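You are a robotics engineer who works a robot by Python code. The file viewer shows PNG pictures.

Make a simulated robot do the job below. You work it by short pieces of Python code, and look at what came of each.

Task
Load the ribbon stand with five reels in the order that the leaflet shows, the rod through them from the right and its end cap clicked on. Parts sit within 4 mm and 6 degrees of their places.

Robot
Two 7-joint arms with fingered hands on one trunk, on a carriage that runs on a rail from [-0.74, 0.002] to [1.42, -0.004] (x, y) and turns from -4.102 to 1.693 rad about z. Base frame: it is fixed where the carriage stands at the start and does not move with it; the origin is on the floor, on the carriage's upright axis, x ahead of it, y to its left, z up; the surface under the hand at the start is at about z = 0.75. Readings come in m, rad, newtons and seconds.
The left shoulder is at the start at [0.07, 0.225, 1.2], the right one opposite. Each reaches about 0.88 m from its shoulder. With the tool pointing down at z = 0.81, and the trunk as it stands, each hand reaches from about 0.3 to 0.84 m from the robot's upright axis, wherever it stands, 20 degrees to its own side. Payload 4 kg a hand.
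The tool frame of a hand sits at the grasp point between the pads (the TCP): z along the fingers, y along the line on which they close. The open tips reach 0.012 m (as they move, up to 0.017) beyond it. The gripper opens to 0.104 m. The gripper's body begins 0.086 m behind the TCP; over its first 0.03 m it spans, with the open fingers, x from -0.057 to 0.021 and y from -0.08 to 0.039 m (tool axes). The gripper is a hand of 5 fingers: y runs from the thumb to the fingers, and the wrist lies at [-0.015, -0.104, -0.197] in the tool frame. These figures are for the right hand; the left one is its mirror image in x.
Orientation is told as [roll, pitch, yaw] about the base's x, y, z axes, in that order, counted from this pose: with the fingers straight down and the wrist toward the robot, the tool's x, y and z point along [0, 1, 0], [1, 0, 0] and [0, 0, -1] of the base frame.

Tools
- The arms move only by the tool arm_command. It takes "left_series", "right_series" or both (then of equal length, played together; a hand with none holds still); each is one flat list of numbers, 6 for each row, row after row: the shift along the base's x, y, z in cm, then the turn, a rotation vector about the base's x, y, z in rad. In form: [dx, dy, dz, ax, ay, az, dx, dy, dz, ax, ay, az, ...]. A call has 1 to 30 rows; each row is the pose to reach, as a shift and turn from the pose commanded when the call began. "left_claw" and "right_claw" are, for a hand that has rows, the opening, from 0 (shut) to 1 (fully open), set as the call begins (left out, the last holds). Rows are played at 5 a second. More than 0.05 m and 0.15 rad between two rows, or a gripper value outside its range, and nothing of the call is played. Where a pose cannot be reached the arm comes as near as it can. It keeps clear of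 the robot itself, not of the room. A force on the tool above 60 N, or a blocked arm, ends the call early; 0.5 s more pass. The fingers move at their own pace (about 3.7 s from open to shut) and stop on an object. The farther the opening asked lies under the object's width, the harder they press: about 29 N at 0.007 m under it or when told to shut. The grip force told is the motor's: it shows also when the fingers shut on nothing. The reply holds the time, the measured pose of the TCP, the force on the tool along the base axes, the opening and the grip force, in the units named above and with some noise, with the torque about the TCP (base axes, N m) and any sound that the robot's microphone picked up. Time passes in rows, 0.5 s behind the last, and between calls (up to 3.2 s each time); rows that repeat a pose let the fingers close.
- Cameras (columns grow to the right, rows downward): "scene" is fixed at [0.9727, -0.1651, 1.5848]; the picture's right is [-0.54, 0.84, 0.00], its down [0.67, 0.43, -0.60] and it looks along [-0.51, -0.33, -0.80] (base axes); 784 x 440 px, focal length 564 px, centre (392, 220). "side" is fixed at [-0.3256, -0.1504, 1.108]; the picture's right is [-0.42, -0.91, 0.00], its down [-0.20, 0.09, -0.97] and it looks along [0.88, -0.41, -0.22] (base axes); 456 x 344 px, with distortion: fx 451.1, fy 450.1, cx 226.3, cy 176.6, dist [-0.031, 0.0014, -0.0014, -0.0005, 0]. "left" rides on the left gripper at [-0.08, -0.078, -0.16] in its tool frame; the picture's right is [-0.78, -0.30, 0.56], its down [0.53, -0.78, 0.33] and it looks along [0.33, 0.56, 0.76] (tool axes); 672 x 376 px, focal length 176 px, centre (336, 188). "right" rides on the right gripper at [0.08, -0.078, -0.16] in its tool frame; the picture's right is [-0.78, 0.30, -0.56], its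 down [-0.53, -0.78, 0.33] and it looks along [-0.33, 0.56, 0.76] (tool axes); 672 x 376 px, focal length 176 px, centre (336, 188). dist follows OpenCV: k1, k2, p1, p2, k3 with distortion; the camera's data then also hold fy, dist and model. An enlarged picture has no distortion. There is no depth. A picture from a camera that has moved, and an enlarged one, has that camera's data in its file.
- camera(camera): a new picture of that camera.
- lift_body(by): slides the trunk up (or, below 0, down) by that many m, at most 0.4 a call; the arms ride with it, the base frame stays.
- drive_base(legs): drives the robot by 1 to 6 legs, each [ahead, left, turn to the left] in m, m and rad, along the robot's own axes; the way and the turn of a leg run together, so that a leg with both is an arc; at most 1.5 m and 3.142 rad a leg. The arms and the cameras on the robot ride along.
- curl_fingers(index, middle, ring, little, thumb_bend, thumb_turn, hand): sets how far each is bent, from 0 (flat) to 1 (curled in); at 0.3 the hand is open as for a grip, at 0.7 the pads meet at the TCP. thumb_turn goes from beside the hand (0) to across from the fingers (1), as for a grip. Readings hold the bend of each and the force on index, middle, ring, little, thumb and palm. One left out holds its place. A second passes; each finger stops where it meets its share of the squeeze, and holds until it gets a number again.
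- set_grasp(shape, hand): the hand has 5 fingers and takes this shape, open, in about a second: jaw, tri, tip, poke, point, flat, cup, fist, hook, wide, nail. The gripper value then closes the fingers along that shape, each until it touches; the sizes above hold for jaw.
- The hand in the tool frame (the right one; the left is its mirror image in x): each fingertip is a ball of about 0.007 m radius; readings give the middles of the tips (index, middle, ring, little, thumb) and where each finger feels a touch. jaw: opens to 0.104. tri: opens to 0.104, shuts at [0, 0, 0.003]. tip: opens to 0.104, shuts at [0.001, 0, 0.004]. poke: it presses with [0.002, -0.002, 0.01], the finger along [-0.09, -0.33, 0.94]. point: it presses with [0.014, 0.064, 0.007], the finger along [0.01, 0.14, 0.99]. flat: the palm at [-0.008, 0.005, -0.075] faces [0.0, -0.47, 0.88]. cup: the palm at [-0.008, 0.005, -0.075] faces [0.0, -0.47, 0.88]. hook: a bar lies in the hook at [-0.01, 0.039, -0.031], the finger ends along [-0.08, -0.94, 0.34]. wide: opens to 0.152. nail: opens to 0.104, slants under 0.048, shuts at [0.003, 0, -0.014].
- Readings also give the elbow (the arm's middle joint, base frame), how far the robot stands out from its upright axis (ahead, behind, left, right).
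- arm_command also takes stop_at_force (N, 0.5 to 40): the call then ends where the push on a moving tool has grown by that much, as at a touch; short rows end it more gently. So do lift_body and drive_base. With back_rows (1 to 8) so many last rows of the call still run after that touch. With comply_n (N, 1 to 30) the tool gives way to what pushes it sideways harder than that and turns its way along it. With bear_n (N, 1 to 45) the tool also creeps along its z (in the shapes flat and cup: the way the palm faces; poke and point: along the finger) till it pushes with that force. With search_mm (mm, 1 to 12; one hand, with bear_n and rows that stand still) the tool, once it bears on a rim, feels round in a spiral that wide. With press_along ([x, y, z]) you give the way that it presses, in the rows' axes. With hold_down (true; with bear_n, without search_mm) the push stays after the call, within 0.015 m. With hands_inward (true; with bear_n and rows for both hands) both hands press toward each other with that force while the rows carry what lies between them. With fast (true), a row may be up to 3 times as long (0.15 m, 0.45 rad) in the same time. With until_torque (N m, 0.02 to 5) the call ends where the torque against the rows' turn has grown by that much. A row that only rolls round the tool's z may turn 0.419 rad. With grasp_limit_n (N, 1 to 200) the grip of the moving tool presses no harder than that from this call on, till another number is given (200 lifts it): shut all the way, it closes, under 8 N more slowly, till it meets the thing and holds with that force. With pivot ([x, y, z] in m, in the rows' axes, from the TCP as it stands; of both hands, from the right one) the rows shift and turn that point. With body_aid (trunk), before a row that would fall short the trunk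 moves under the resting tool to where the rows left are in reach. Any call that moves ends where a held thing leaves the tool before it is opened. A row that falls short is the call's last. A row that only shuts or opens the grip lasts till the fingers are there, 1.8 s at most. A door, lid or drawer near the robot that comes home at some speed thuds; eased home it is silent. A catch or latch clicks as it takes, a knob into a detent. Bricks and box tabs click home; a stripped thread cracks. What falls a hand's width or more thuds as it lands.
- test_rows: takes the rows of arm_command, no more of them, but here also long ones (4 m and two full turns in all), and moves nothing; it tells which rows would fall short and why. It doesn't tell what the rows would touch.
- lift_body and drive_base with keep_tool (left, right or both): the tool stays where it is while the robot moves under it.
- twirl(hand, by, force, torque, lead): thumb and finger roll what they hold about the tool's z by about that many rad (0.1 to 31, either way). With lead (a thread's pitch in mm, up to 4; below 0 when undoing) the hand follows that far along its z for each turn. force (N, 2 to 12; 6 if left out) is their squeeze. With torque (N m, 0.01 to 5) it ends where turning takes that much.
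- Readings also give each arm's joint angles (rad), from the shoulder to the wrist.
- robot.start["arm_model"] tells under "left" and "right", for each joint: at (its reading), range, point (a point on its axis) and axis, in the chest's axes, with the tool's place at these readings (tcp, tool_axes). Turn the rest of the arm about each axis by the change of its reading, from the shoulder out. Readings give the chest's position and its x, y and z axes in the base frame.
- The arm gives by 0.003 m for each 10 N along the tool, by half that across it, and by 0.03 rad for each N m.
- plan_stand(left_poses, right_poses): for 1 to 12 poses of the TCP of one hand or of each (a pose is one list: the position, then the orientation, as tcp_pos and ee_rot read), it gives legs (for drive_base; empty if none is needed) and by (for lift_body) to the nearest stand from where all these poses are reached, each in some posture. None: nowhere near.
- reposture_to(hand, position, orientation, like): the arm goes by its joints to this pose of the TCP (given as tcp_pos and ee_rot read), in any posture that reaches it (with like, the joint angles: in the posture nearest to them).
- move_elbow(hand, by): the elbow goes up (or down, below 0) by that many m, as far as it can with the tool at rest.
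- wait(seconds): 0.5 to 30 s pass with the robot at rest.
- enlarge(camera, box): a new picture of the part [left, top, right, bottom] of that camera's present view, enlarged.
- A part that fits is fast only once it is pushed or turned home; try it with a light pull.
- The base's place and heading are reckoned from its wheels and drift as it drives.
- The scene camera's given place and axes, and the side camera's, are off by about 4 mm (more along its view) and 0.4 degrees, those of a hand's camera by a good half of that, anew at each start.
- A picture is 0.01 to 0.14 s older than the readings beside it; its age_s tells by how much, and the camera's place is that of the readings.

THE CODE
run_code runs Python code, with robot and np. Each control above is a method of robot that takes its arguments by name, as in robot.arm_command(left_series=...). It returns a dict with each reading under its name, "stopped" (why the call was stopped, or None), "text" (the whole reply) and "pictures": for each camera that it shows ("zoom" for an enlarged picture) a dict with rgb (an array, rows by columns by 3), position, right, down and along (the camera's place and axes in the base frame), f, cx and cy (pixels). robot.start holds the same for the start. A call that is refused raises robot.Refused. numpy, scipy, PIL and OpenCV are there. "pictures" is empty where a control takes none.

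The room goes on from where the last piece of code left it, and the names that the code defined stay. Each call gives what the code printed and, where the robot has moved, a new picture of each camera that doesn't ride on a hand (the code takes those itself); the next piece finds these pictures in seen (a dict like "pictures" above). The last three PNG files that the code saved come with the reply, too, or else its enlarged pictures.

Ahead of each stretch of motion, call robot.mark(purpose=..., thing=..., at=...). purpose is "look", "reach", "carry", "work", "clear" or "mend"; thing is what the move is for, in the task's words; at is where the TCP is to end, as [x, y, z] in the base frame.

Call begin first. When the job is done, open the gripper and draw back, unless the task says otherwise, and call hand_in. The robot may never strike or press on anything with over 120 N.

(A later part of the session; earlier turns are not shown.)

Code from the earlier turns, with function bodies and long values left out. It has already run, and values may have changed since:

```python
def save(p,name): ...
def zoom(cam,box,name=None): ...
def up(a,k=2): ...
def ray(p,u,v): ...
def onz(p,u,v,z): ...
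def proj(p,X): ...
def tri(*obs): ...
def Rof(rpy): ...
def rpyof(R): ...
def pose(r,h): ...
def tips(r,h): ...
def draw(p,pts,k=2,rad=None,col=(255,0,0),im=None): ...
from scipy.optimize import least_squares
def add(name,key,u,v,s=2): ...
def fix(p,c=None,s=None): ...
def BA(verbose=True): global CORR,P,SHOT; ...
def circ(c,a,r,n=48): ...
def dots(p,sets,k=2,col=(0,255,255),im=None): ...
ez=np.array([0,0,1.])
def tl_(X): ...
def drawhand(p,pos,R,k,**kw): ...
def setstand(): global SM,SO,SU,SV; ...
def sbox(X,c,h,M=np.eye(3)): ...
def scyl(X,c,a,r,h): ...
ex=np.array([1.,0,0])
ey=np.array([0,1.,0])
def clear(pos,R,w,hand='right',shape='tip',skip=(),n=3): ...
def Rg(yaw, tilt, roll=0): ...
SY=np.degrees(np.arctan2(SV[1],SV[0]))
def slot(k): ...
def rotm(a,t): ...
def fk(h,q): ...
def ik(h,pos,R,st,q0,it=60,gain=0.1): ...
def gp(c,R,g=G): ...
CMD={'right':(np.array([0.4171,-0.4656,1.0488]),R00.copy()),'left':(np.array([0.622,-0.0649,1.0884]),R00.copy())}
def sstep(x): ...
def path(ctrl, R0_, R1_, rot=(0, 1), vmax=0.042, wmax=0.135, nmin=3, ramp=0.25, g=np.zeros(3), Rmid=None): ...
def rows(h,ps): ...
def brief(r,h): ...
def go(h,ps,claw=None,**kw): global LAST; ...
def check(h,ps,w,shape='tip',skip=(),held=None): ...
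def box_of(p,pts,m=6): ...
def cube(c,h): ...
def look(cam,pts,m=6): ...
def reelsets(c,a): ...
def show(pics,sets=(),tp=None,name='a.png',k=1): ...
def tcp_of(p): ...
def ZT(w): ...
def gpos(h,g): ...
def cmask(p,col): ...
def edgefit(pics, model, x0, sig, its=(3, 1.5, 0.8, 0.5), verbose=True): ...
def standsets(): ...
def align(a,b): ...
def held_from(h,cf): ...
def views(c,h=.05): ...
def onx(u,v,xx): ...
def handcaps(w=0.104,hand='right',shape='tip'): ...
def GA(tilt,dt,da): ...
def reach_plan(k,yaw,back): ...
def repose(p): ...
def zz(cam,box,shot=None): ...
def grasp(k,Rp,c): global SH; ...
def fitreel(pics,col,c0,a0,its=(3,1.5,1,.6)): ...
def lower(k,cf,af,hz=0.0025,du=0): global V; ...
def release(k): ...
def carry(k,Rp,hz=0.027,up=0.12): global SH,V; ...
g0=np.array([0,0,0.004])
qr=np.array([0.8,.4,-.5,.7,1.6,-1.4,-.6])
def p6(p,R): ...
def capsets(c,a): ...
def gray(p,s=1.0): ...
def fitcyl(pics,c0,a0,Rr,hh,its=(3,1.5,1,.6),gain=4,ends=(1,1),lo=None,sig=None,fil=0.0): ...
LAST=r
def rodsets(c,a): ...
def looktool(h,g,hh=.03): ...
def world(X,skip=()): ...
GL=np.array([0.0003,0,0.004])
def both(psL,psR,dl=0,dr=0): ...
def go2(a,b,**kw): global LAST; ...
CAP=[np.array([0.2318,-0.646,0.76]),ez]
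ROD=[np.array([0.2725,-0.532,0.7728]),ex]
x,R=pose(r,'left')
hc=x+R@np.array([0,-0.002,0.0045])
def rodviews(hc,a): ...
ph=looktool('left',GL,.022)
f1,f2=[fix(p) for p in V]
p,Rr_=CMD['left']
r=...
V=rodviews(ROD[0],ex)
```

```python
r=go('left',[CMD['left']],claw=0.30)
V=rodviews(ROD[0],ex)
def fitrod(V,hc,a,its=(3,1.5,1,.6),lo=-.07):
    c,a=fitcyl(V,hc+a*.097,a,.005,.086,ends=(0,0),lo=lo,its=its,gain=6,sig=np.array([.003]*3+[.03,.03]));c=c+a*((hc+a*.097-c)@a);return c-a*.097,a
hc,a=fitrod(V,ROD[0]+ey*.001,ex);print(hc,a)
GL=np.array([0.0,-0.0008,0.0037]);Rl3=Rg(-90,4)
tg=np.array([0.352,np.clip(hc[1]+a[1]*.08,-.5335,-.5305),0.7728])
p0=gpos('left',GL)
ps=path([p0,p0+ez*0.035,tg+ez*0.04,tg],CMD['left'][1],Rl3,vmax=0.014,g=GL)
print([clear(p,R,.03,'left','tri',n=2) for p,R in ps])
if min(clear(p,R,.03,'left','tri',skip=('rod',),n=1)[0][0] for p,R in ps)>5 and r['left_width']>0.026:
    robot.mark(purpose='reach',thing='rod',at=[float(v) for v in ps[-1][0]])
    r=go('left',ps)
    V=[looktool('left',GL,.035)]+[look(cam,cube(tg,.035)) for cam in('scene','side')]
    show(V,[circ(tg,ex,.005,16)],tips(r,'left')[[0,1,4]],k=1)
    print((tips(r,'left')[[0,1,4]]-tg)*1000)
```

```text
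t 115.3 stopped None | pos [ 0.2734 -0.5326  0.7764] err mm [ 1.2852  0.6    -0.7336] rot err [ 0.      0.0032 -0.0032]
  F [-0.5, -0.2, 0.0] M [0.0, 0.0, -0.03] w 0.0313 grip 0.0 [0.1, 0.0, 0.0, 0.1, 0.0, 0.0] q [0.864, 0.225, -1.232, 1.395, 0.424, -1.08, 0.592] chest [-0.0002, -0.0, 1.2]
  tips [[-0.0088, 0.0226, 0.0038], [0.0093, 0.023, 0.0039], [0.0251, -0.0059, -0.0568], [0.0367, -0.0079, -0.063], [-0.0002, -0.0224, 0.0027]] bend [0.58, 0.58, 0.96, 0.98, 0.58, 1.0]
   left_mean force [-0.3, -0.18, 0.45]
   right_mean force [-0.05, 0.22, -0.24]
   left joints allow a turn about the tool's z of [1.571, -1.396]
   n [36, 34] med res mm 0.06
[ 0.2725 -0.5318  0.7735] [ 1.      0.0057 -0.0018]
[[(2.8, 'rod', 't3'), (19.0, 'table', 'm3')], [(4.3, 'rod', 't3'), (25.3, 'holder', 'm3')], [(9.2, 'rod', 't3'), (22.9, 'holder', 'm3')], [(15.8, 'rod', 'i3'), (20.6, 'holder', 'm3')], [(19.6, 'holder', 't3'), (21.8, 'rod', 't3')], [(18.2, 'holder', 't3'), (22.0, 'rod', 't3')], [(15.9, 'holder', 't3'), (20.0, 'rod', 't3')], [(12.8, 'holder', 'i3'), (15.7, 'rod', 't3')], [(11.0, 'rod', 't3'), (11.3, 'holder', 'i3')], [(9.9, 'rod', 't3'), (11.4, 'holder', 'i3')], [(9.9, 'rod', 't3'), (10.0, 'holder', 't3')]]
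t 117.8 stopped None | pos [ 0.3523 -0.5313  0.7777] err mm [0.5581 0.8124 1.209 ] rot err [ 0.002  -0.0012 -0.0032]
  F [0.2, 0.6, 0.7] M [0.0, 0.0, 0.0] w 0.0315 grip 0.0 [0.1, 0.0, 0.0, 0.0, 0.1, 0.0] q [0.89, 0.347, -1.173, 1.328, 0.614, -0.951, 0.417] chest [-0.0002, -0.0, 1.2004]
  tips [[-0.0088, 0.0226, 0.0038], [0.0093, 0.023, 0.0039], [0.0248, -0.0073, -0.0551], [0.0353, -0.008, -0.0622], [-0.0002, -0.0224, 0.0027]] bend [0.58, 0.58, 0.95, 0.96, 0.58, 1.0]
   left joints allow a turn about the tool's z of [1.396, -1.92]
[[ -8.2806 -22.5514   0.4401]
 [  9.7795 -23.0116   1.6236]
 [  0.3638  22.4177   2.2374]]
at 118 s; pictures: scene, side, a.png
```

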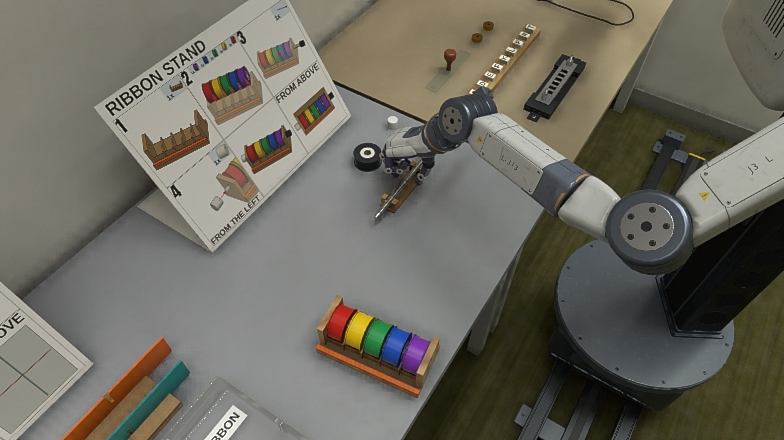

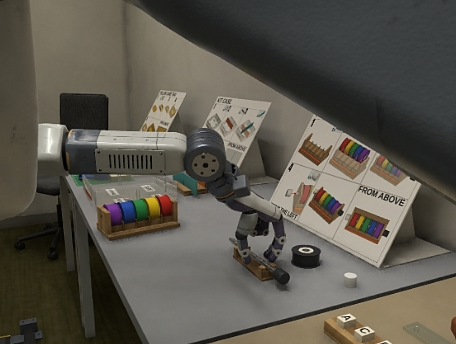

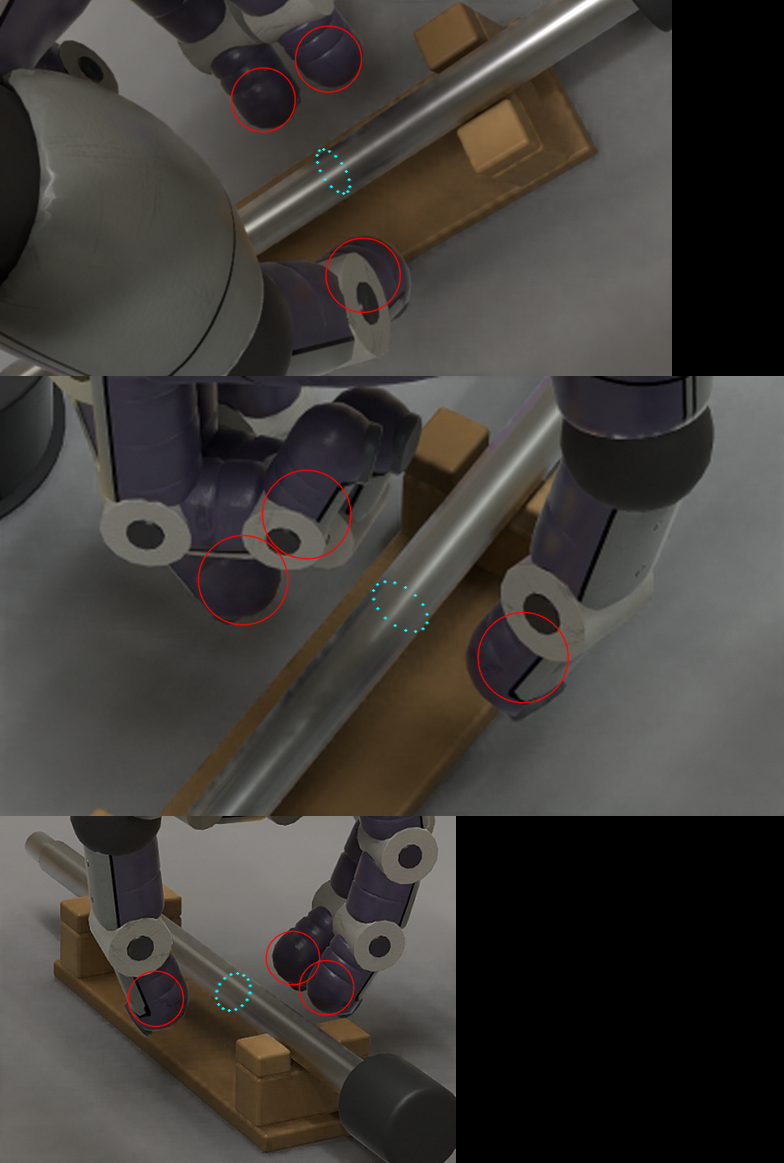

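```python
p,Rr_=CMD['left']
r=go('left',[(p-ez*0.0007,Rr_)]*8,claw=0.0,grasp_limit_n=16)
ff=r['left_finger forces']
if min(ff[0],ff[1],ff[4])>2.5:
    robot.mark(purpose='carry',thing='rod',at=[float(v) for v in SO+SU*0.215+ez*0.004])
    p,Rr_=CMD['left']
    r=go('left',[(p+ez*d,Rr_) for d in(.003,.01,.019,.027,.03)])
x,R=pose(r,'left');hc=x+R@GL-ex*0.0797
V=rodviews(hc,ex);hc,a=fitrod(V,hc,ex,its=(5,3,1.5,1,.6));print(hc,a,R.T@(hc+a*.0797-x),R.T@a)
show(V+[looktool('left',GL,.035)],rodsets(hc,a),k=1)
```

```text
t 120.7 stopped None | pos [ 0.3513 -0.5325  0.7755] err mm [-0.4419 -0.3876 -0.291 ] rot err [ 0.002  -0.0012 -0.0032]
  F [-0.7, -0.5, -0.3] M [0.03, 0.03, 0.04] w 0.0032 grip 16.0 [8.4, 7.0, 0.0, 0.0, 15.4, 0.1] q [0.888, 0.346, -1.173, 1.326, 0.613, -0.949, 0.417] chest [-0.0002, -0.0001, 1.2004]
  tips [[-0.0082, 0.0082, 0.0036], [0.0101, 0.0088, 0.0041], [0.0253, -0.0052, -0.0643], [0.0373, -0.0057, -0.0705], [0.0001, -0.0106, 0.0032]] bend [0.69, 0.7, 1.0, 1.0, 0.67, 1.0]
   left_mean force [-0.08, -0.09, 0.04]
   left_touch [[-0.0094, 0.0027, 0.0041], [0.0104, 0.0036, 0.0042], None, None, [0.0001, -0.0061, 0.0027]]
   right_mean force [-0.25, -0.13, -0.02]
   left joints allow a turn about the tool's z of [1.396, -1.92]
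t 122.1 stopped None | pos [ 0.3522 -0.5319  0.8064] err mm [0.4581 0.2124 0.609 ] rot err [ 0.001  -0.0012 -0.0052]
  F [-0.4, 0.7, -1.3] M [0.01, -0.02, 0.0] w 0.0035 grip 16.6 [8.2, 7.2, 0.0, 0.1, 15.3, 0.0] q [0.918, 0.365, -1.154, 1.393, 0.634, -1.019, 0.424] chest [-0.0001, -0.0001, 1.2004]
  tips [[-0.0082, 0.0082, 0.0036], [0.0101, 0.0088, 0.0041], [0.0253, -0.0052, -0.0643], [0.0373, -0.0057, -0.0705], [0.0001, -0.0106, 0.0032]] bend [0.69, 0.7, 1.0, 1.0, 0.67, 1.0]
   left_touch [[-0.0091, 0.004, 0.0036], [0.0094, 0.0029, 0.0043], None, None, [0.0001, -0.0068, 0.003]]
   left joints allow a turn about the tool's z of [1.396, -1.92]
   n [30, 39] med res mm 0.084
[ 0.2728 -0.5303  0.8012] [ 0.9994 -0.002   0.0344] [ 0.0001 -0.0014  0.0025] [ 0.9993 -0.0033  0.0366]
at 122 s; pictures: scene, side, a.png
```

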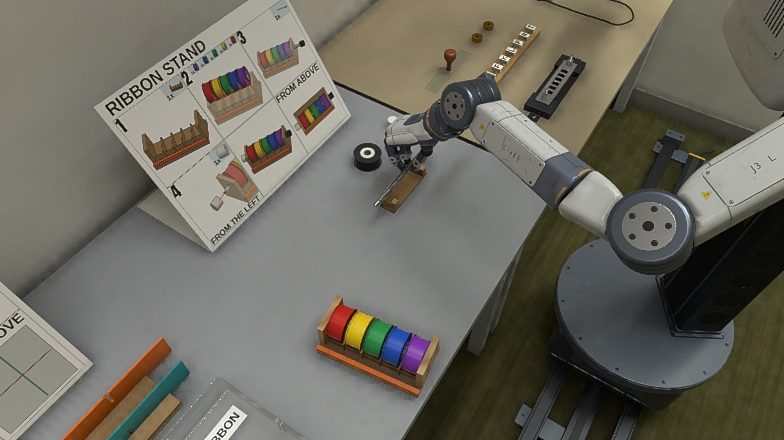

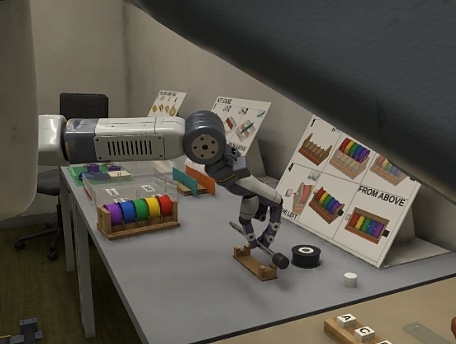

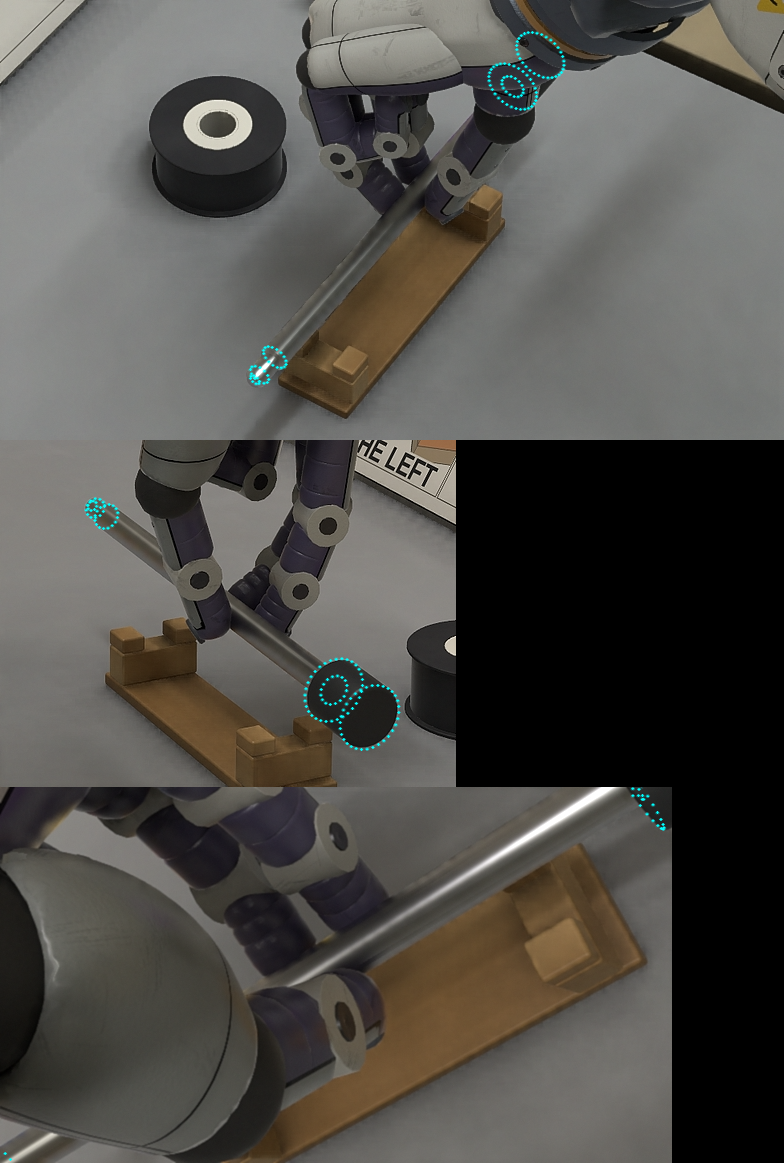

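```python
gr=R.T@(hc+a*.0797-x);ar=R.T@a
Rin=Rg(SY-180,2);Rin=align(Rin@ar,-SU)@Rin
for st in[(0.36,-0.4,1.2),(0.38,-0.45,1.2),(0.40,-0.55,1.2),(0.43,-.6,1.2),(0.40,-0.55,1.14)]:
    print(st);ql=np.array([0.72,.8,-1.3,1.9,1.5,-1.1,-1.5])
    for u,Rq in((.25,Rin),(.104,Rin),(.18,Rg(SY-180,40)),(.097,Rg(SY-180,40))):
        ql,e,m,el,wr=ik('left',SO+SU*u-Rq@g0,Rq,st,ql);print('  L',u,np.round(ql,2),round(e,3),round(m,2),np.round(el,2))
    for n,pp,Rq,q in[('steady',SO+ez*.035,Rg(SY-20,35),qr),('capplace',SO-SU*.125,Rg(SY,48),qr),('cappick',CAP[0],Rg(-15,-42),[0,1.4,-1,2,-.5,-1,1.2])]:
        q,e,m,el,wr=ik('right',pp-Rq@g0,Rq,st,q);print('  R',n,np.round(q,2),round(e,3),round(m,2),np.round(el,2))
p0=gpos('left',gr);tg=SO+SU*0.24+ez*0.02
ps=path([p0,p0+[0.02,0.05,0.07],tg+[-0.15,0.0,0.05],tg],CMD['left'][1],Rin,rot=(0.05,.95),g=gr,vmax=0.034,wmax=.12)
H=gr+np.outer(np.linspace(-.09,.117,30),ar)
check('left',ps,0.01,'tri',skip=('rod',),held=H)
print(robot.plan_stand(left_poses=[p6(SO+SU*u,Rin) for u in(.25,.1)],right_poses=[p6(SO-SU*.125,Rg(SY,50)),p6(CAP[0],Rg(-15,-42))])['text'])
```

```text
(0.36, -0.4, 1.2)
  L 0.25 [ 0.9   0.38 -1.43  1.8   1.55 -1.36 -1.32] 0.0 0.64 [0.79 0.18 1.  ]
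  L 0.104 [ 0.98 -0.04 -1.38  1.22  1.58 -1.42 -1.47] 0.0 0.36 [0.76 0.04 1.01]
  L 0.18 [ 0.62  0.49 -1.23  1.89  1.4  -0.96 -1.82] 0.0 0.63 [0.74 0.24 0.95]
  L 0.097 [ 0.7   0.25 -1.23  1.63  1.4  -0.99 -1.84] 0.0 0.66 [0.74 0.16 0.95]
  R steady [-0.1   1.06 -0.26  1.99  1.36 -0.69  0.31] 0.0 0.52 [ 0.22 -0.51  1.03]
  R capplace [ 0.41  0.74 -0.21  1.01  1.78 -1.48 -0.6 ] 0.0 0.53 [ 0.36 -0.49  0.98]
  R cappick [-0.2   1.73 -1.57  1.87 -0.99 -1.18  2.15] 0.0 0.64 [ 0.21 -0.55  1.23]
(0.38, -0.45, 1.2)
  L 0.25 [ 0.87  0.43 -1.43  1.88  1.51 -1.33 -1.24] 0.0 0.63 [0.81 0.18 1.  ]
  L 0.104 [ 0.96  0.02 -1.38  1.33  1.56 -1.39 -1.38] 0.0 0.42 [0.79 0.04 1.01]
  L 0.18 [ 0.6   0.54 -1.26  1.96  1.33 -0.9  -1.74] 0.0 0.55 [0.77 0.24 0.95]
  L 0.097 [ 0.68  0.31 -1.25  1.72  1.34 -0.94 -1.75] 0.0 0.71 [0.77 0.16 0.95]
  R steady [-0.07  1.05 -0.29  2.    1.37 -0.71  0.28] 0.0 0.51 [ 0.22 -0.5   1.02]
  R capplace [ 0.43  0.73 -0.25  1.03  1.79 -1.48 -0.6 ] 0.0 0.53 [ 0.36 -0.49  0.97]
  R cappick [-0.19  1.73 -1.56  1.86 -1.03 -1.15  2.14] 0.0 0.66 [ 0.2  -0.54  1.23]
(0.4, -0.55, 1.2)
  L 0.25 [ 0.82  0.52 -1.41  1.99  1.45 -1.28 -1.14] 0.0 0.52 [0.85 0.17 0.99]
  L 0.104 [ 0.93  0.13 -1.37  1.47  1.53 -1.34 -1.27] 0.0 0.53 [0.82 0.03 1.  ]
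  L 0.18 [ 0.56  0.63 -1.28  2.06  1.22 -0.82 -1.61] 0.0 0.45 [0.81 0.23 0.96]
  L 0.097 [ 0.64  0.4  -1.26  1.83  1.26 -0.87 -1.63] 0.0 0.68 [0.81 0.15 0.95]
  R steady [ 0.06  0.98 -0.4   1.98  1.36 -0.79  0.24] 0.0 0.53 [ 0.22 -0.48  1.01]
  R capplace [ 0.53  0.67 -0.36  0.99  1.77 -1.5  -0.61] 0.0 0.51 [ 0.36 -0.48  0.97]
  R cappick [-0.14  1.75 -1.49  1.85 -1.08 -1.03  2.08] 0.0 0.66 [ 0.17 -0.52  1.24]
(0.43, -0.6, 1.2)
  L 0.25 [ 0.78  0.53 -1.42  2.07  1.37 -1.25 -1.03] 0.0 0.44 [0.88 0.15 0.99]
  L 0.104 [ 0.91  0.17 -1.39  1.57  1.49 -1.3  -1.17] 0.0 0.57 [0.86 0.02 0.99]
  L 0.18 [ 0.53  0.65 -1.32  2.14  1.06 -0.77 -1.46] 0.0 0.38 [0.84 0.22 0.96]
  L 0.097 [ 0.62  0.43 -1.29  1.91  1.14 -0.83 -1.49] 0.0 0.61 [0.84 0.14 0.95]
  R steady [ 0.03  0.99 -0.4   2.01  1.39 -0.8   0.2 ] 0.0 0.5 [ 0.22 -0.47  1.01]
  R capplace [ 0.52  0.68 -0.39  1.03  1.78 -1.51 -0.61] 0.0 0.5 [ 0.37 -0.48  0.97]
  R cappick [-0.13  1.75 -1.48  1.81 -1.14 -1.01  2.11] 0.0 0.7 [ 0.18 -0.51  1.24]
(0.4, -0.55, 1.14)
  L 0.25 [ 0.95  0.53 -1.4   2.09  1.56 -1.31 -1.03] 0.0 0.42 [0.87 0.16 0.97]
  L 0.104 [ 1.05  0.15 -1.37  1.57  1.63 -1.36 -1.17] 0.0 0.55 [0.85 0.03 0.97]
  L 0.18 [ 0.68  0.65 -1.27  2.19  1.23 -0.88 -1.44] 0.0 0.32 [0.83 0.22 0.92]
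  L 0.097 [ 0.76  0.42 -1.26  1.95  1.27 -0.92 -1.47] 0.0 0.57 [0.83 0.14 0.91]
  R steady [ 0.12  1.07 -0.36  2.09  1.39 -0.85  0.37] 0.0 0.42 [ 0.22 -0.5   0.97]
  R capplace [ 0.54  0.76 -0.37  1.16  1.84 -1.5  -0.46] 0.0 0.51 [ 0.35 -0.5   0.93]
  R cappick [-0.02  1.93 -1.59  1.99 -1.11 -1.    2.11] 0.0 0.52 [ 0.17 -0.51  1.24]
23 rows; clearance [(26.6, 'holder', 'i3', 0), (31.1, 'holder', 'i3', 1), (40.5, 'holder', 'i3', 2)]
  held [(29, 'holder'), (33, 'holder'), (42, 'holder'), (55, 'holder'), (73, 'holder'), (90, 'table'), (95, 'table'), (98, 'table'), (100, 'table'), (101, 'table'), (103, 'table'), (103, 'table'), (103, 'table'), (95, 'Rwall'), (83, 'Rwall'), (71, 'Rwall'), (57, 'Rwall'), (45, 'Rwall'), (38, 'Rwall'), (38, 'Rwall'), (38, 'Rwall'), (37, 'Rwall'), (37, 'Rwall')]
   every row is in reach
left fingertips at the last pose, as now bent (base frame): [[0.629, -0.144, 0.813], [0.631, -0.163, 0.813], [0.646, -0.174, 0.883], [0.649, -0.185, 0.888], [0.649, -0.15, 0.814]]
legs: [[0.2609, 0.446, 0.0], [0.0, 0.0, 0.262]]
by: -0.2
at 122 s; pictures: scene, side
```

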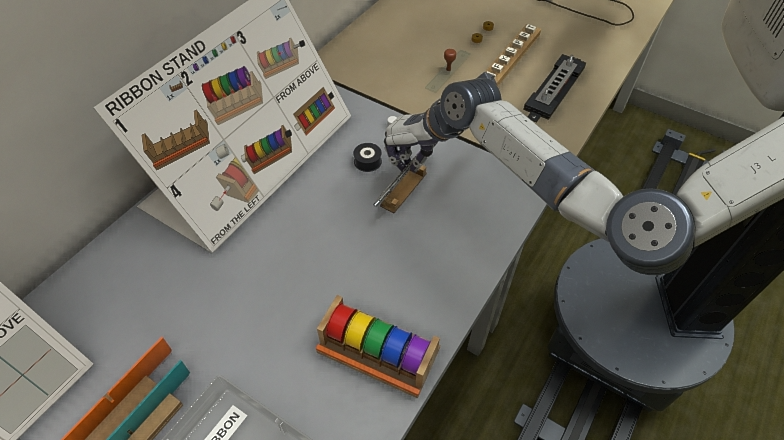

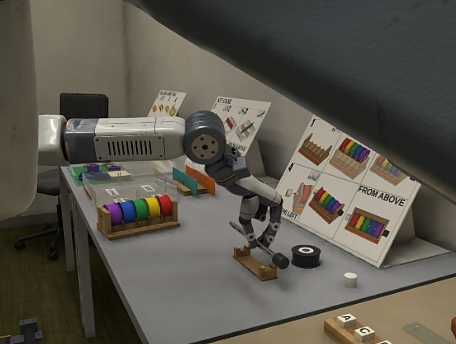

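```python
r=go('left',ps)
def rodnow(its=(5,3,1.5,1,.6)):
    x,R=pose(LAST,'left');a=R@ar;hc=x+R@gr-a*.0797+OFF
    V=rodviews(hc,a);hc,a=fitrod(V,hc,a,its=its);print('rod head',(hc-SO)@SM*1000,'tip',(hc+a*.196-SO)@SM*1000,'dir',np.degrees(a@SM),'in tool',R.T@(hc+a*.0797-x),R.T@a)
    return V,hc,a
OFF=np.zeros(3)
V,hc,a=rodnow();show(V,rodsets(hc,a),k=1,name='b.png')
ff=r['left_finger forces']
if min(ff[0],ff[1],ff[4])>4 and not r['stopped']:
    r=robot.drive_base(legs=[[0.201,0.346,0.494]],keep_tool='left');LAST=r
    for h in CMD: brief(r,h);CMD[h]=pose(r,h)
    print(r['robot x, y, heading'])
    V,hc,a=rodnow();show(V+[looktool('left',GL+[0.05,0,0],.1)],rodsets(hc,a),k=1)
```

```text
t 126.9 stopped None | pos [ 0.6374 -0.1532  0.8166] err mm [-0.7642 -0.5819  0.0406] rot err [ 0.0005  0.0011 -0.0015]
  F [0.7, -0.4, -1.1] M [-0.01, -0.02, 0.01] w 0.0041 grip 15.8 [8.1, 8.2, 0.0, 0.0, 16.2, 0.0] q [0.812, 1.129, -1.0, 1.115, 1.937, -1.618, -2.119] chest [0.0, -0.0, 1.2016]
  tips [[-0.0087, 0.0075, 0.0047], [0.0101, 0.0088, 0.0041], [0.0245, -0.0035, -0.0655], [0.0373, -0.0057, -0.0705], [0.0005, -0.0117, 0.0028]] bend [0.7, 0.7, 1.0, 1.0, 0.67, 1.0]
   left_touch [[-0.009, 0.002, 0.004], [0.0104, 0.0028, 0.0037], None, None, [0.0011, -0.0074, 0.0029]]
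   left joints allow a turn about the tool's z of [1.222, -1.396]
   n [15, 26] med res mm 0.115
rod head [ -3.7649 319.      22.8184] tip [  2.6614 123.3079  13.9145] dir [  1.8786 -57.2058  -2.6029] in tool [ 0.0002 -0.0011  0.0034] [ 0.996  -0.0376  0.0813]
t 135.7 stopped None | pos [ 0.5397 -0.5684  0.9729] err mm [670.0384   6.2254  -0.7993] rot err [ 0.0023 -0.      0.4941]
  F [0.2, -0.4, 0.8] M [0.02, 0.0, 0.03] w 0.04 grip 0.1 [0.1, 0.1, 0.0, 0.0, 0.0, 0.1] q [-0.222, 1.066, 0.37, 2.334, 0.869, -1.382, 0.037] chest [0.3835, -0.0014, 1.2003]
  tips [[0.0004, 0.0274, 0.0043], [-0.0092, -0.0039, -0.0474], [-0.0256, -0.007, -0.0558], [-0.0372, -0.0078, -0.0616], [-0.0002, -0.0284, 0.0034]] bend [0.55, 0.93, 0.95, 0.96, 0.56, 1.0]
   left_touch [[-0.0085, 0.0031, 0.0043], [0.0091, 0.0031, 0.0025], None, None, [-0.0001, -0.0069, 0.0023]]
t 135.7 stopped None | pos [ 0.6388 -0.1519  0.8153] err mm [ 0.6358  0.7181 -1.2594] rot err [0.0035 0.0015 0.0025]
  F [0.9, -0.4, -1.6] M [-0.01, -0.02, -0.04] w 0.0035 grip 16.0 [7.4, 7.6, 0.1, 0.1, 15.0, 0.0] q [0.819, 0.504, -1.325, 1.977, 1.482, -1.361, -1.147] chest [0.3835, -0.0014, 1.2003]
  tips [[-0.0085, 0.0069, 0.0044], [0.0082, 0.0076, 0.0036], [0.0245, -0.0035, -0.0655], [0.0373, -0.0057, -0.0705], [-0.0003, -0.0121, 0.0023]] bend [0.69, 0.7, 1.0, 1.0, 0.67, 1.0]
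   left_touch [[-0.0085, 0.0031, 0.0043], [0.0091, 0.0031, 0.0025], None, None, [-0.0001, -0.0069, 0.0023]]
[0.384, 0.0003, -0.556]
   n [15, 29] med res mm 0.118
rod head [  9.1678 319.755   15.1948] tip [ -1.6924 124.1286  20.5201] dir [ -3.1747 -57.1866   1.5567] in tool [ 0.0005 -0.0054  0.0039] [0.9985 0.0546 0.0058]
at 136 s; pictures: scene, side, b.png, a.png
```

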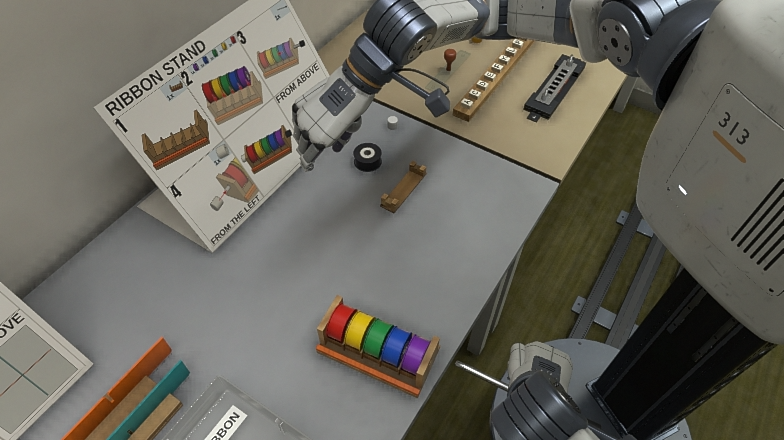

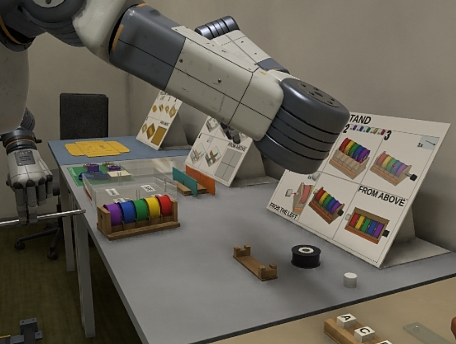

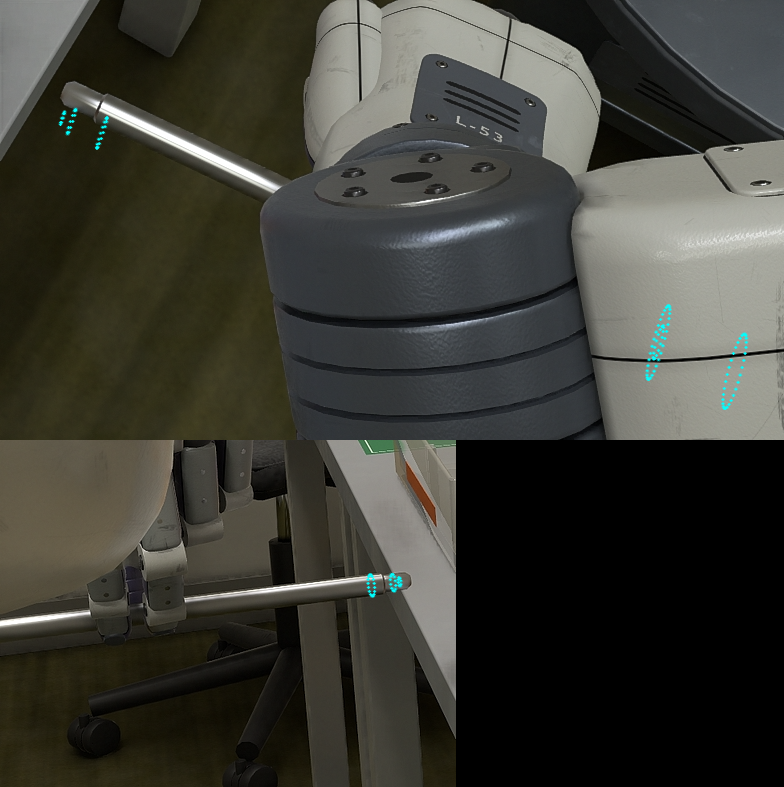

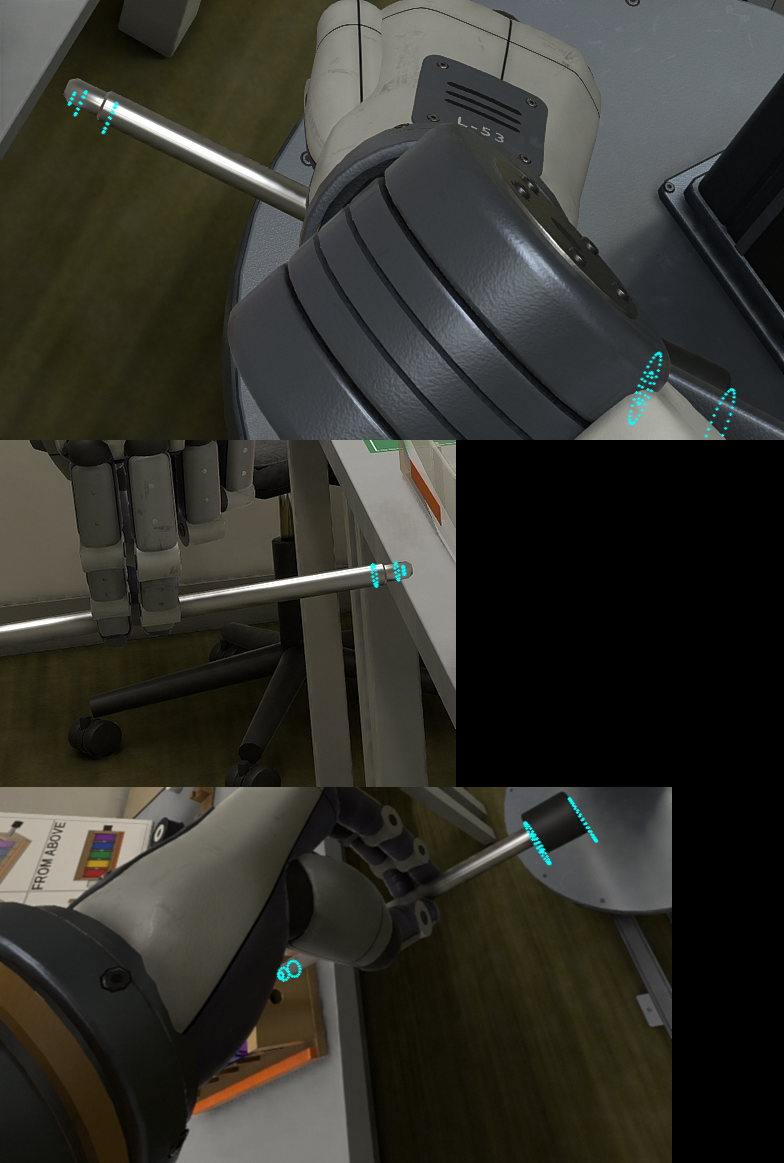

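```python
def gam(p,g=0.6):
    q=dict(p);q['rgb']=(255*(np.asarray(p['rgb'])/255.)**g).astype(np.uint8);return q
pp=np.vstack([cube(SO+SU*.09,.01),cube(SO+SU*.20+ez*.02,.012)])
V=[look(cam,pp,m=2) for cam in('scene','side')]
x,R=pose(LAST,'left')
V2=look('side',np.vstack([cube(SO+SU*.20+ez*.02,.01),cube(SO+SU*.285+ez*.02,.01)]),m=2)
V3=looktool('left',np.array([-0.06,0,0]),.035)
show([gam(V[0])],standsets(),k=2);show([gam(V[1]),gam(V2)],standsets(),k=2,name='b.png');show([gam(V3)],[],k=2,name='c.png')
```

```text
at 136 s; pictures: a.png, b.png, c.png
```

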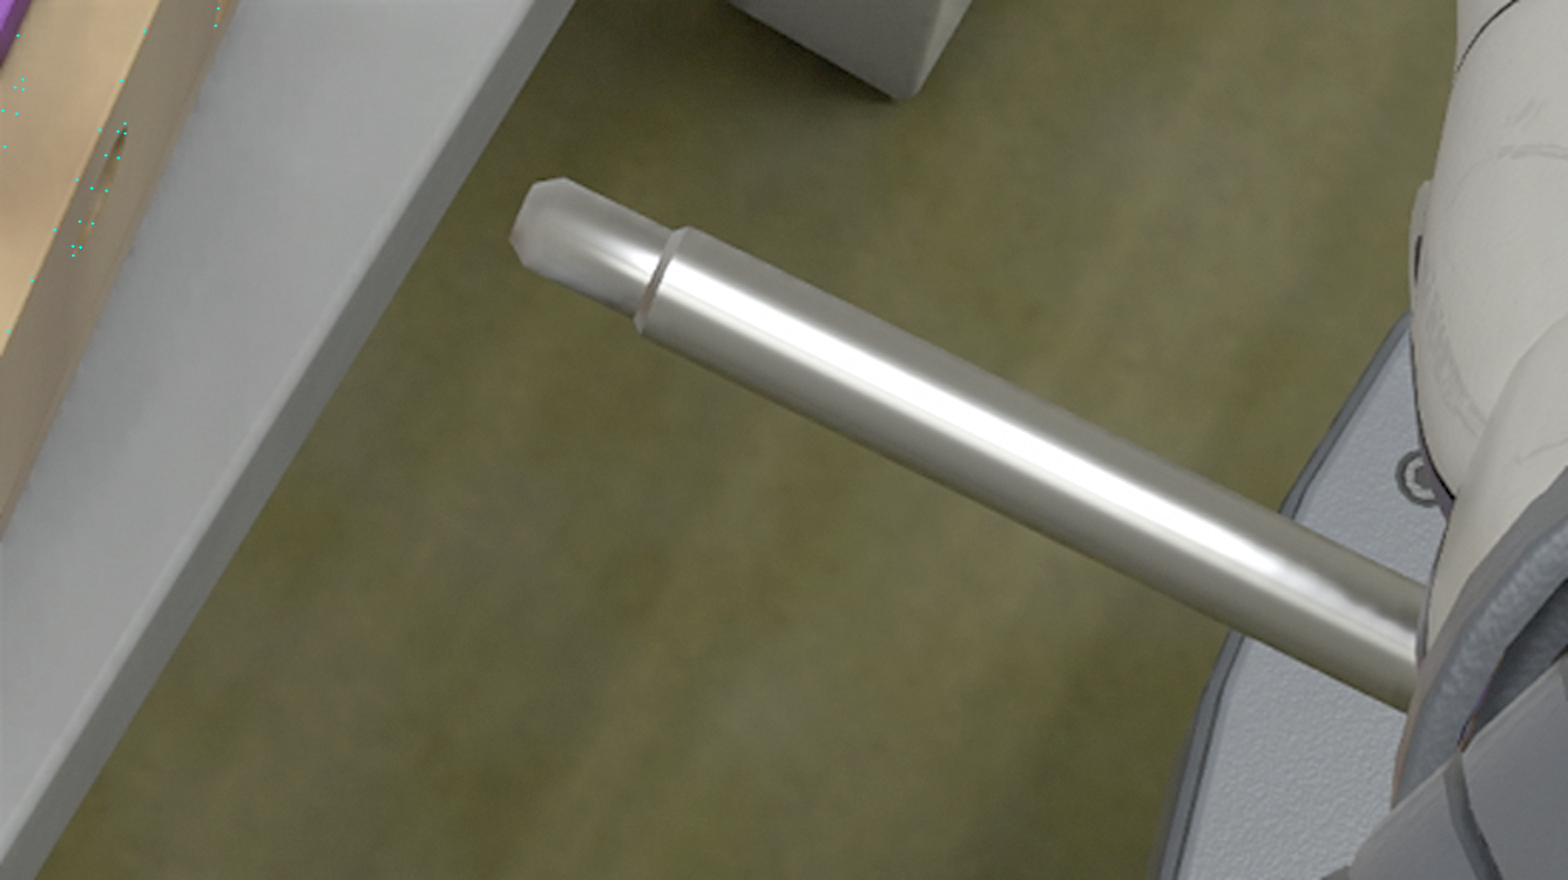

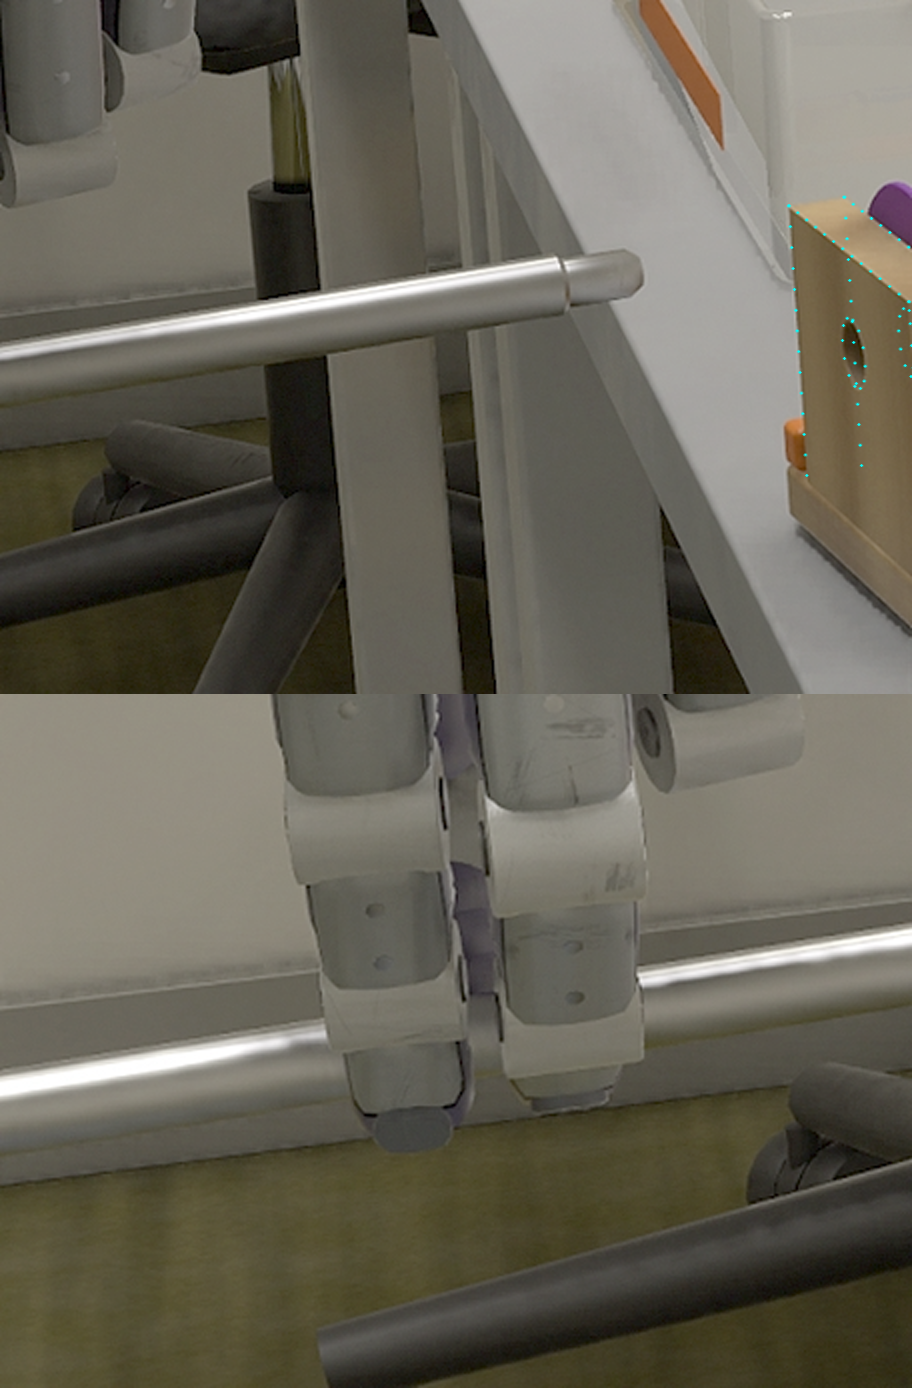

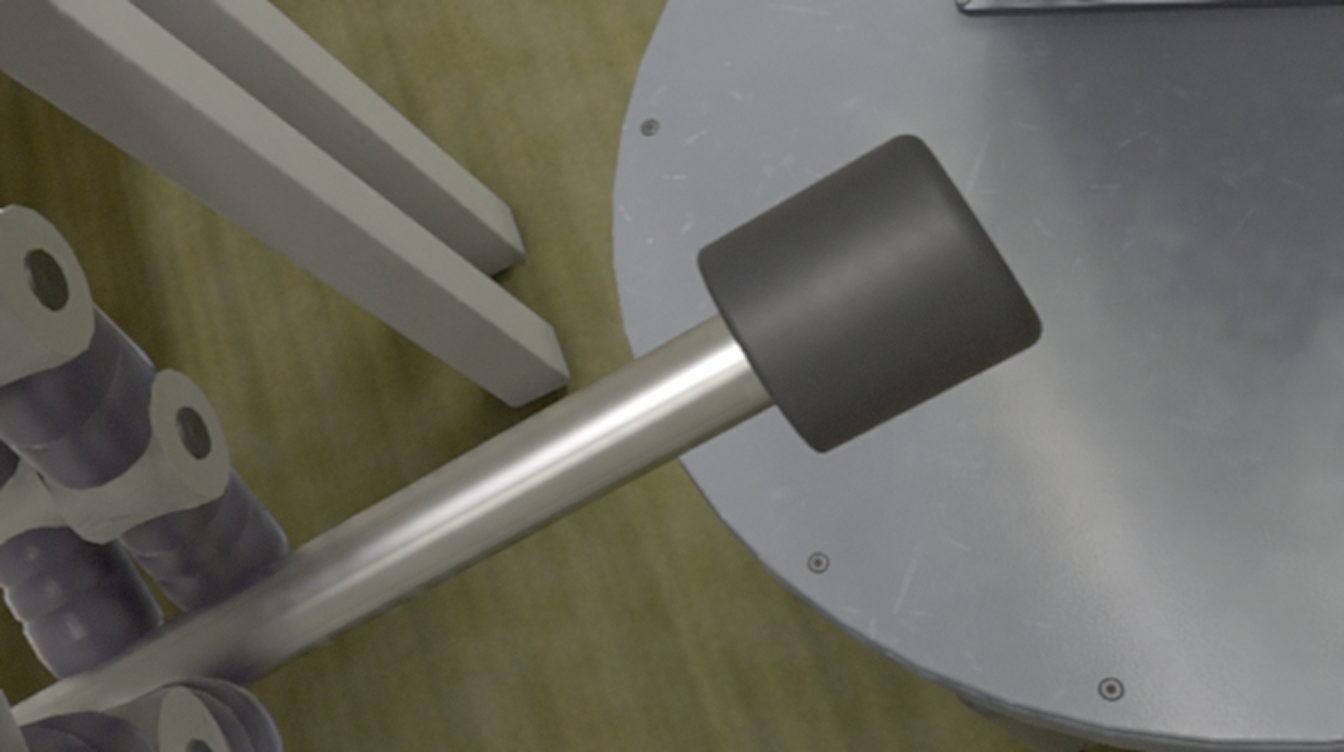

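```python
def linefit(edges,r_=.005,x0=(0,0.02,0,0),u0=0.12):
    rs=[ray(fix(p),u/2,v/2) for p,u,v in edges]
    def un(x): a=SM@np.array([x[2],-1,x[3]]);return SO+SM@np.array([x[0],u0,x[1]]),a/np.linalg.norm(a)
    def sd(x):
        c,a=un(x);return np.array([(c-o)@np.cross(d,a)/np.linalg.norm(np.cross(d,a)) for o,d in rs])
    x=least_squares(lambda x:sd(x)*1000,x0).x
    s=least_squares(lambda x:(np.abs(sd(x))-r_)*1000,x);print('res',s.fun);return un(s.x)
c_,a=linefit([(V[0],690,227),(V[0],1280,514),(V[0],641,334),(V[0],1232,630),(V[1],558,256),(V[1],0,344),(V[1],564,315),(V[1],0,406),(V2,0,379),(V2,0,458)])
tp=tri((fix(V[0]),521/2,210/2),(fix(V[1]),640/2,274/2));print((tp[0]-SO)@SM*1000,tp[1])
tip=c_+a*((tp[0]-c_)@a);print('tip',(tip-SO)@SM*1000,'dir',np.degrees(a@SM))
gpnt=tip-a*.1163;print('grip',(gpnt-SO)@SM*1000,'reading',(x+R@np.array([0,-.0019,.003])-SO)@SM*1000,R.T@a)
print('head px',proj(fix(V3),x+R@np.array([0,-.0019,.003])-a*.0797)*2)
```

```text
res [-0.1649  0.0696 -0.1571  0.0536 -0.2578 -0.1432 -0.1616 -0.3685 -0.4926 -0.3636]
[ -4.4112 121.2681  21.0512] [np.float64(9.221243906412916e-05), np.float64(9.221243906409825e-05)]
tip [ -4.4022 121.272   21.3016] dir [ -2.918  -57.2129   0.987 ]
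grip [  1.5208 237.4038  19.2982] reading [  1.2245 240.712   18.2566] [0.9986 0.0501 0.0158]
head px [[870.4485 296.0898]]
at 136 s; pictures: none, as the robot has not moved
```

```python
gt=held_from('left',tip);Rn=align(a,-SU)@CMD['left'][1];tg=SO+SU*0.091
GS=np.array([0,-0.0005,0.004]);Rst=Rg(SY,22);p0=gpos('right',GS);ts=SO+ez*0.046+SU*0.002
psR=path([p0,p0+[0.04,0.05,-0.02],ts+ez*0.07,ts],CMD['right'][1],Rst,rot=(0,.9),g=GS,vmax=0.03)
psL=path([tip,tg+SU*0.012,tg],CMD['left'][1],Rn,rot=(0,.8),g=gt,vmax=0.006,nmin=len(psR))
check('right',psR,0.02)
a_,b_=both(psL,psR)
pts,rad,nm=handcaps(0.02);ptl,radl,_=handcaps(0.01,'left','tri')
print('hands at the end of the first push',(np.linalg.norm((psR[-1][0]-ez*.016+pts@Rst.T)[:,None]-(psL[-1][0]-SU*.1+ptl@Rn.T)[None],axis=2)-rad[:,None]-radl[None]).min())
t=robot.test_rows(left_series=rows('left',a_),right_series=rows('right',b_))['text'];print(t)
robot.mark(purpose='carry',thing='rod',at=[float(v) for v in psL[-1][0]])
r=go2(a_,b_,right_claw=0.2)
def tipviews():
    pp=np.vstack([cube(SO+SU*.085,.01),cube(SO+SU*.165,.012)])
    V=[look(cam,pp,m=2) for cam in('scene','side')]
    ax=[SO+np.outer(np.linspace(.08,.2,25),SU)]
    show([gam(V[0])],standsets()+ax,k=2);show([gam(V[1])],standsets()+ax,k=2,name='b.png');return V
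V=tipviews()
W=[look(cam,cube(SO+ez*.035,.04)) for cam in('scene','side')];show(W,[],tips(r,'right')[[0,4]],name='c.png')
```

```text
13 rows; clearance [(12.9, 'green', 't3', 12), (15.0, 'green', 't3', 11), (27.6, 'green', 't3', 10)]
   every row is in reach
right fingertips at the last pose, as now bent (base frame): [[0.699, -0.386, 0.841], [0.672, -0.417, 0.884], [0.672, -0.436, 0.887], [0.673, -0.449, 0.888], [0.645, -0.393, 0.841]]
hands at the end of the first push 0.045923177419863535
every row is in reach
left fingertips at the last pose, as now bent (base frame): [[0.632, -0.176, 0.794], [0.634, -0.192, 0.794], [0.648, -0.205, 0.863], [0.652, -0.217, 0.868], [0.652, -0.18, 0.795]]
right fingertips at the last pose, as now bent (base frame): [[0.699, -0.386, 0.841], [0.672, -0.417, 0.884], [0.672, -0.436, 0.887], [0.673, -0.449, 0.888], [0.645, -0.393, 0.841]]
t 138.8 stopped None | pos [ 0.64   -0.1826  0.7983] err mm [-1.1484 -0.4898  2.2408] rot err [-0.0025 -0.0041 -0.002 ]
  F [0.4, -0.3, -1.1] M [0.0, 0.01, -0.04] w 0.0027 grip 16.1 [7.8, 7.0, 0.0, 0.0, 14.8, 0.0] q [0.813, 0.422, -1.335, 1.855, 1.456, -1.34, -1.138] chest [0.3839, -0.0016, 1.1984]
  tips [[-0.0085, 0.0073, 0.0042], [0.0089, 0.0072, 0.0048], [0.0245, -0.0035, -0.0655], [0.0373, -0.0057, -0.0705], [-0.0003, -0.0121, 0.0023]] bend [0.69, 0.69, 1.0, 1.0, 0.67, 1.0]
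   left_touch [[-0.0093, 0.0027, 0.0036], [0.0093, 0.0026, 0.0042], None, None, [0.0005, -0.0071, 0.0033]]
   left joints allow a turn about the tool's z of [2.793, -3.142]
   right joints allow a turn about the tool's z of [1.396, -2.967]
t 138.8 stopped None | pos [ 0.6737 -0.3911  0.8449] err mm [ 1.7742 -1.1802  1.1481] rot err [0.001  0.0001 0.0006]
  F [0.5, -0.2, -0.3] M [0.0, 0.0, 0.0] w 0.0218 grip 0.0 [0.0, 0.0, 0.0, 0.0, 0.0, 0.1] q [0.199, 0.71, -0.284, 1.939, 1.229, -1.265, -0.093] chest [0.3839, -0.0016, 1.1984]
  tips [[-0.0001, 0.0173, 0.0041], [-0.0092, -0.0039, -0.0474], [-0.0249, -0.0075, -0.0549], [-0.0372, -0.0078, -0.0616], [0.0, -0.0186, 0.0027]] bend [0.62, 0.93, 0.95, 0.96, 0.62, 1.0]
   left_touch [[-0.0093, 0.0027, 0.0036], [0.0093, 0.0026, 0.0042], None, None, [0.0005, -0.0071, 0.0033]]
   left joints allow a turn about the tool's z of [2.793, -3.142]
   right joints allow a turn about the tool's z of [1.396, -2.967]
at 139 s; pictures: scene, side, a.png, b.png, c.png
```

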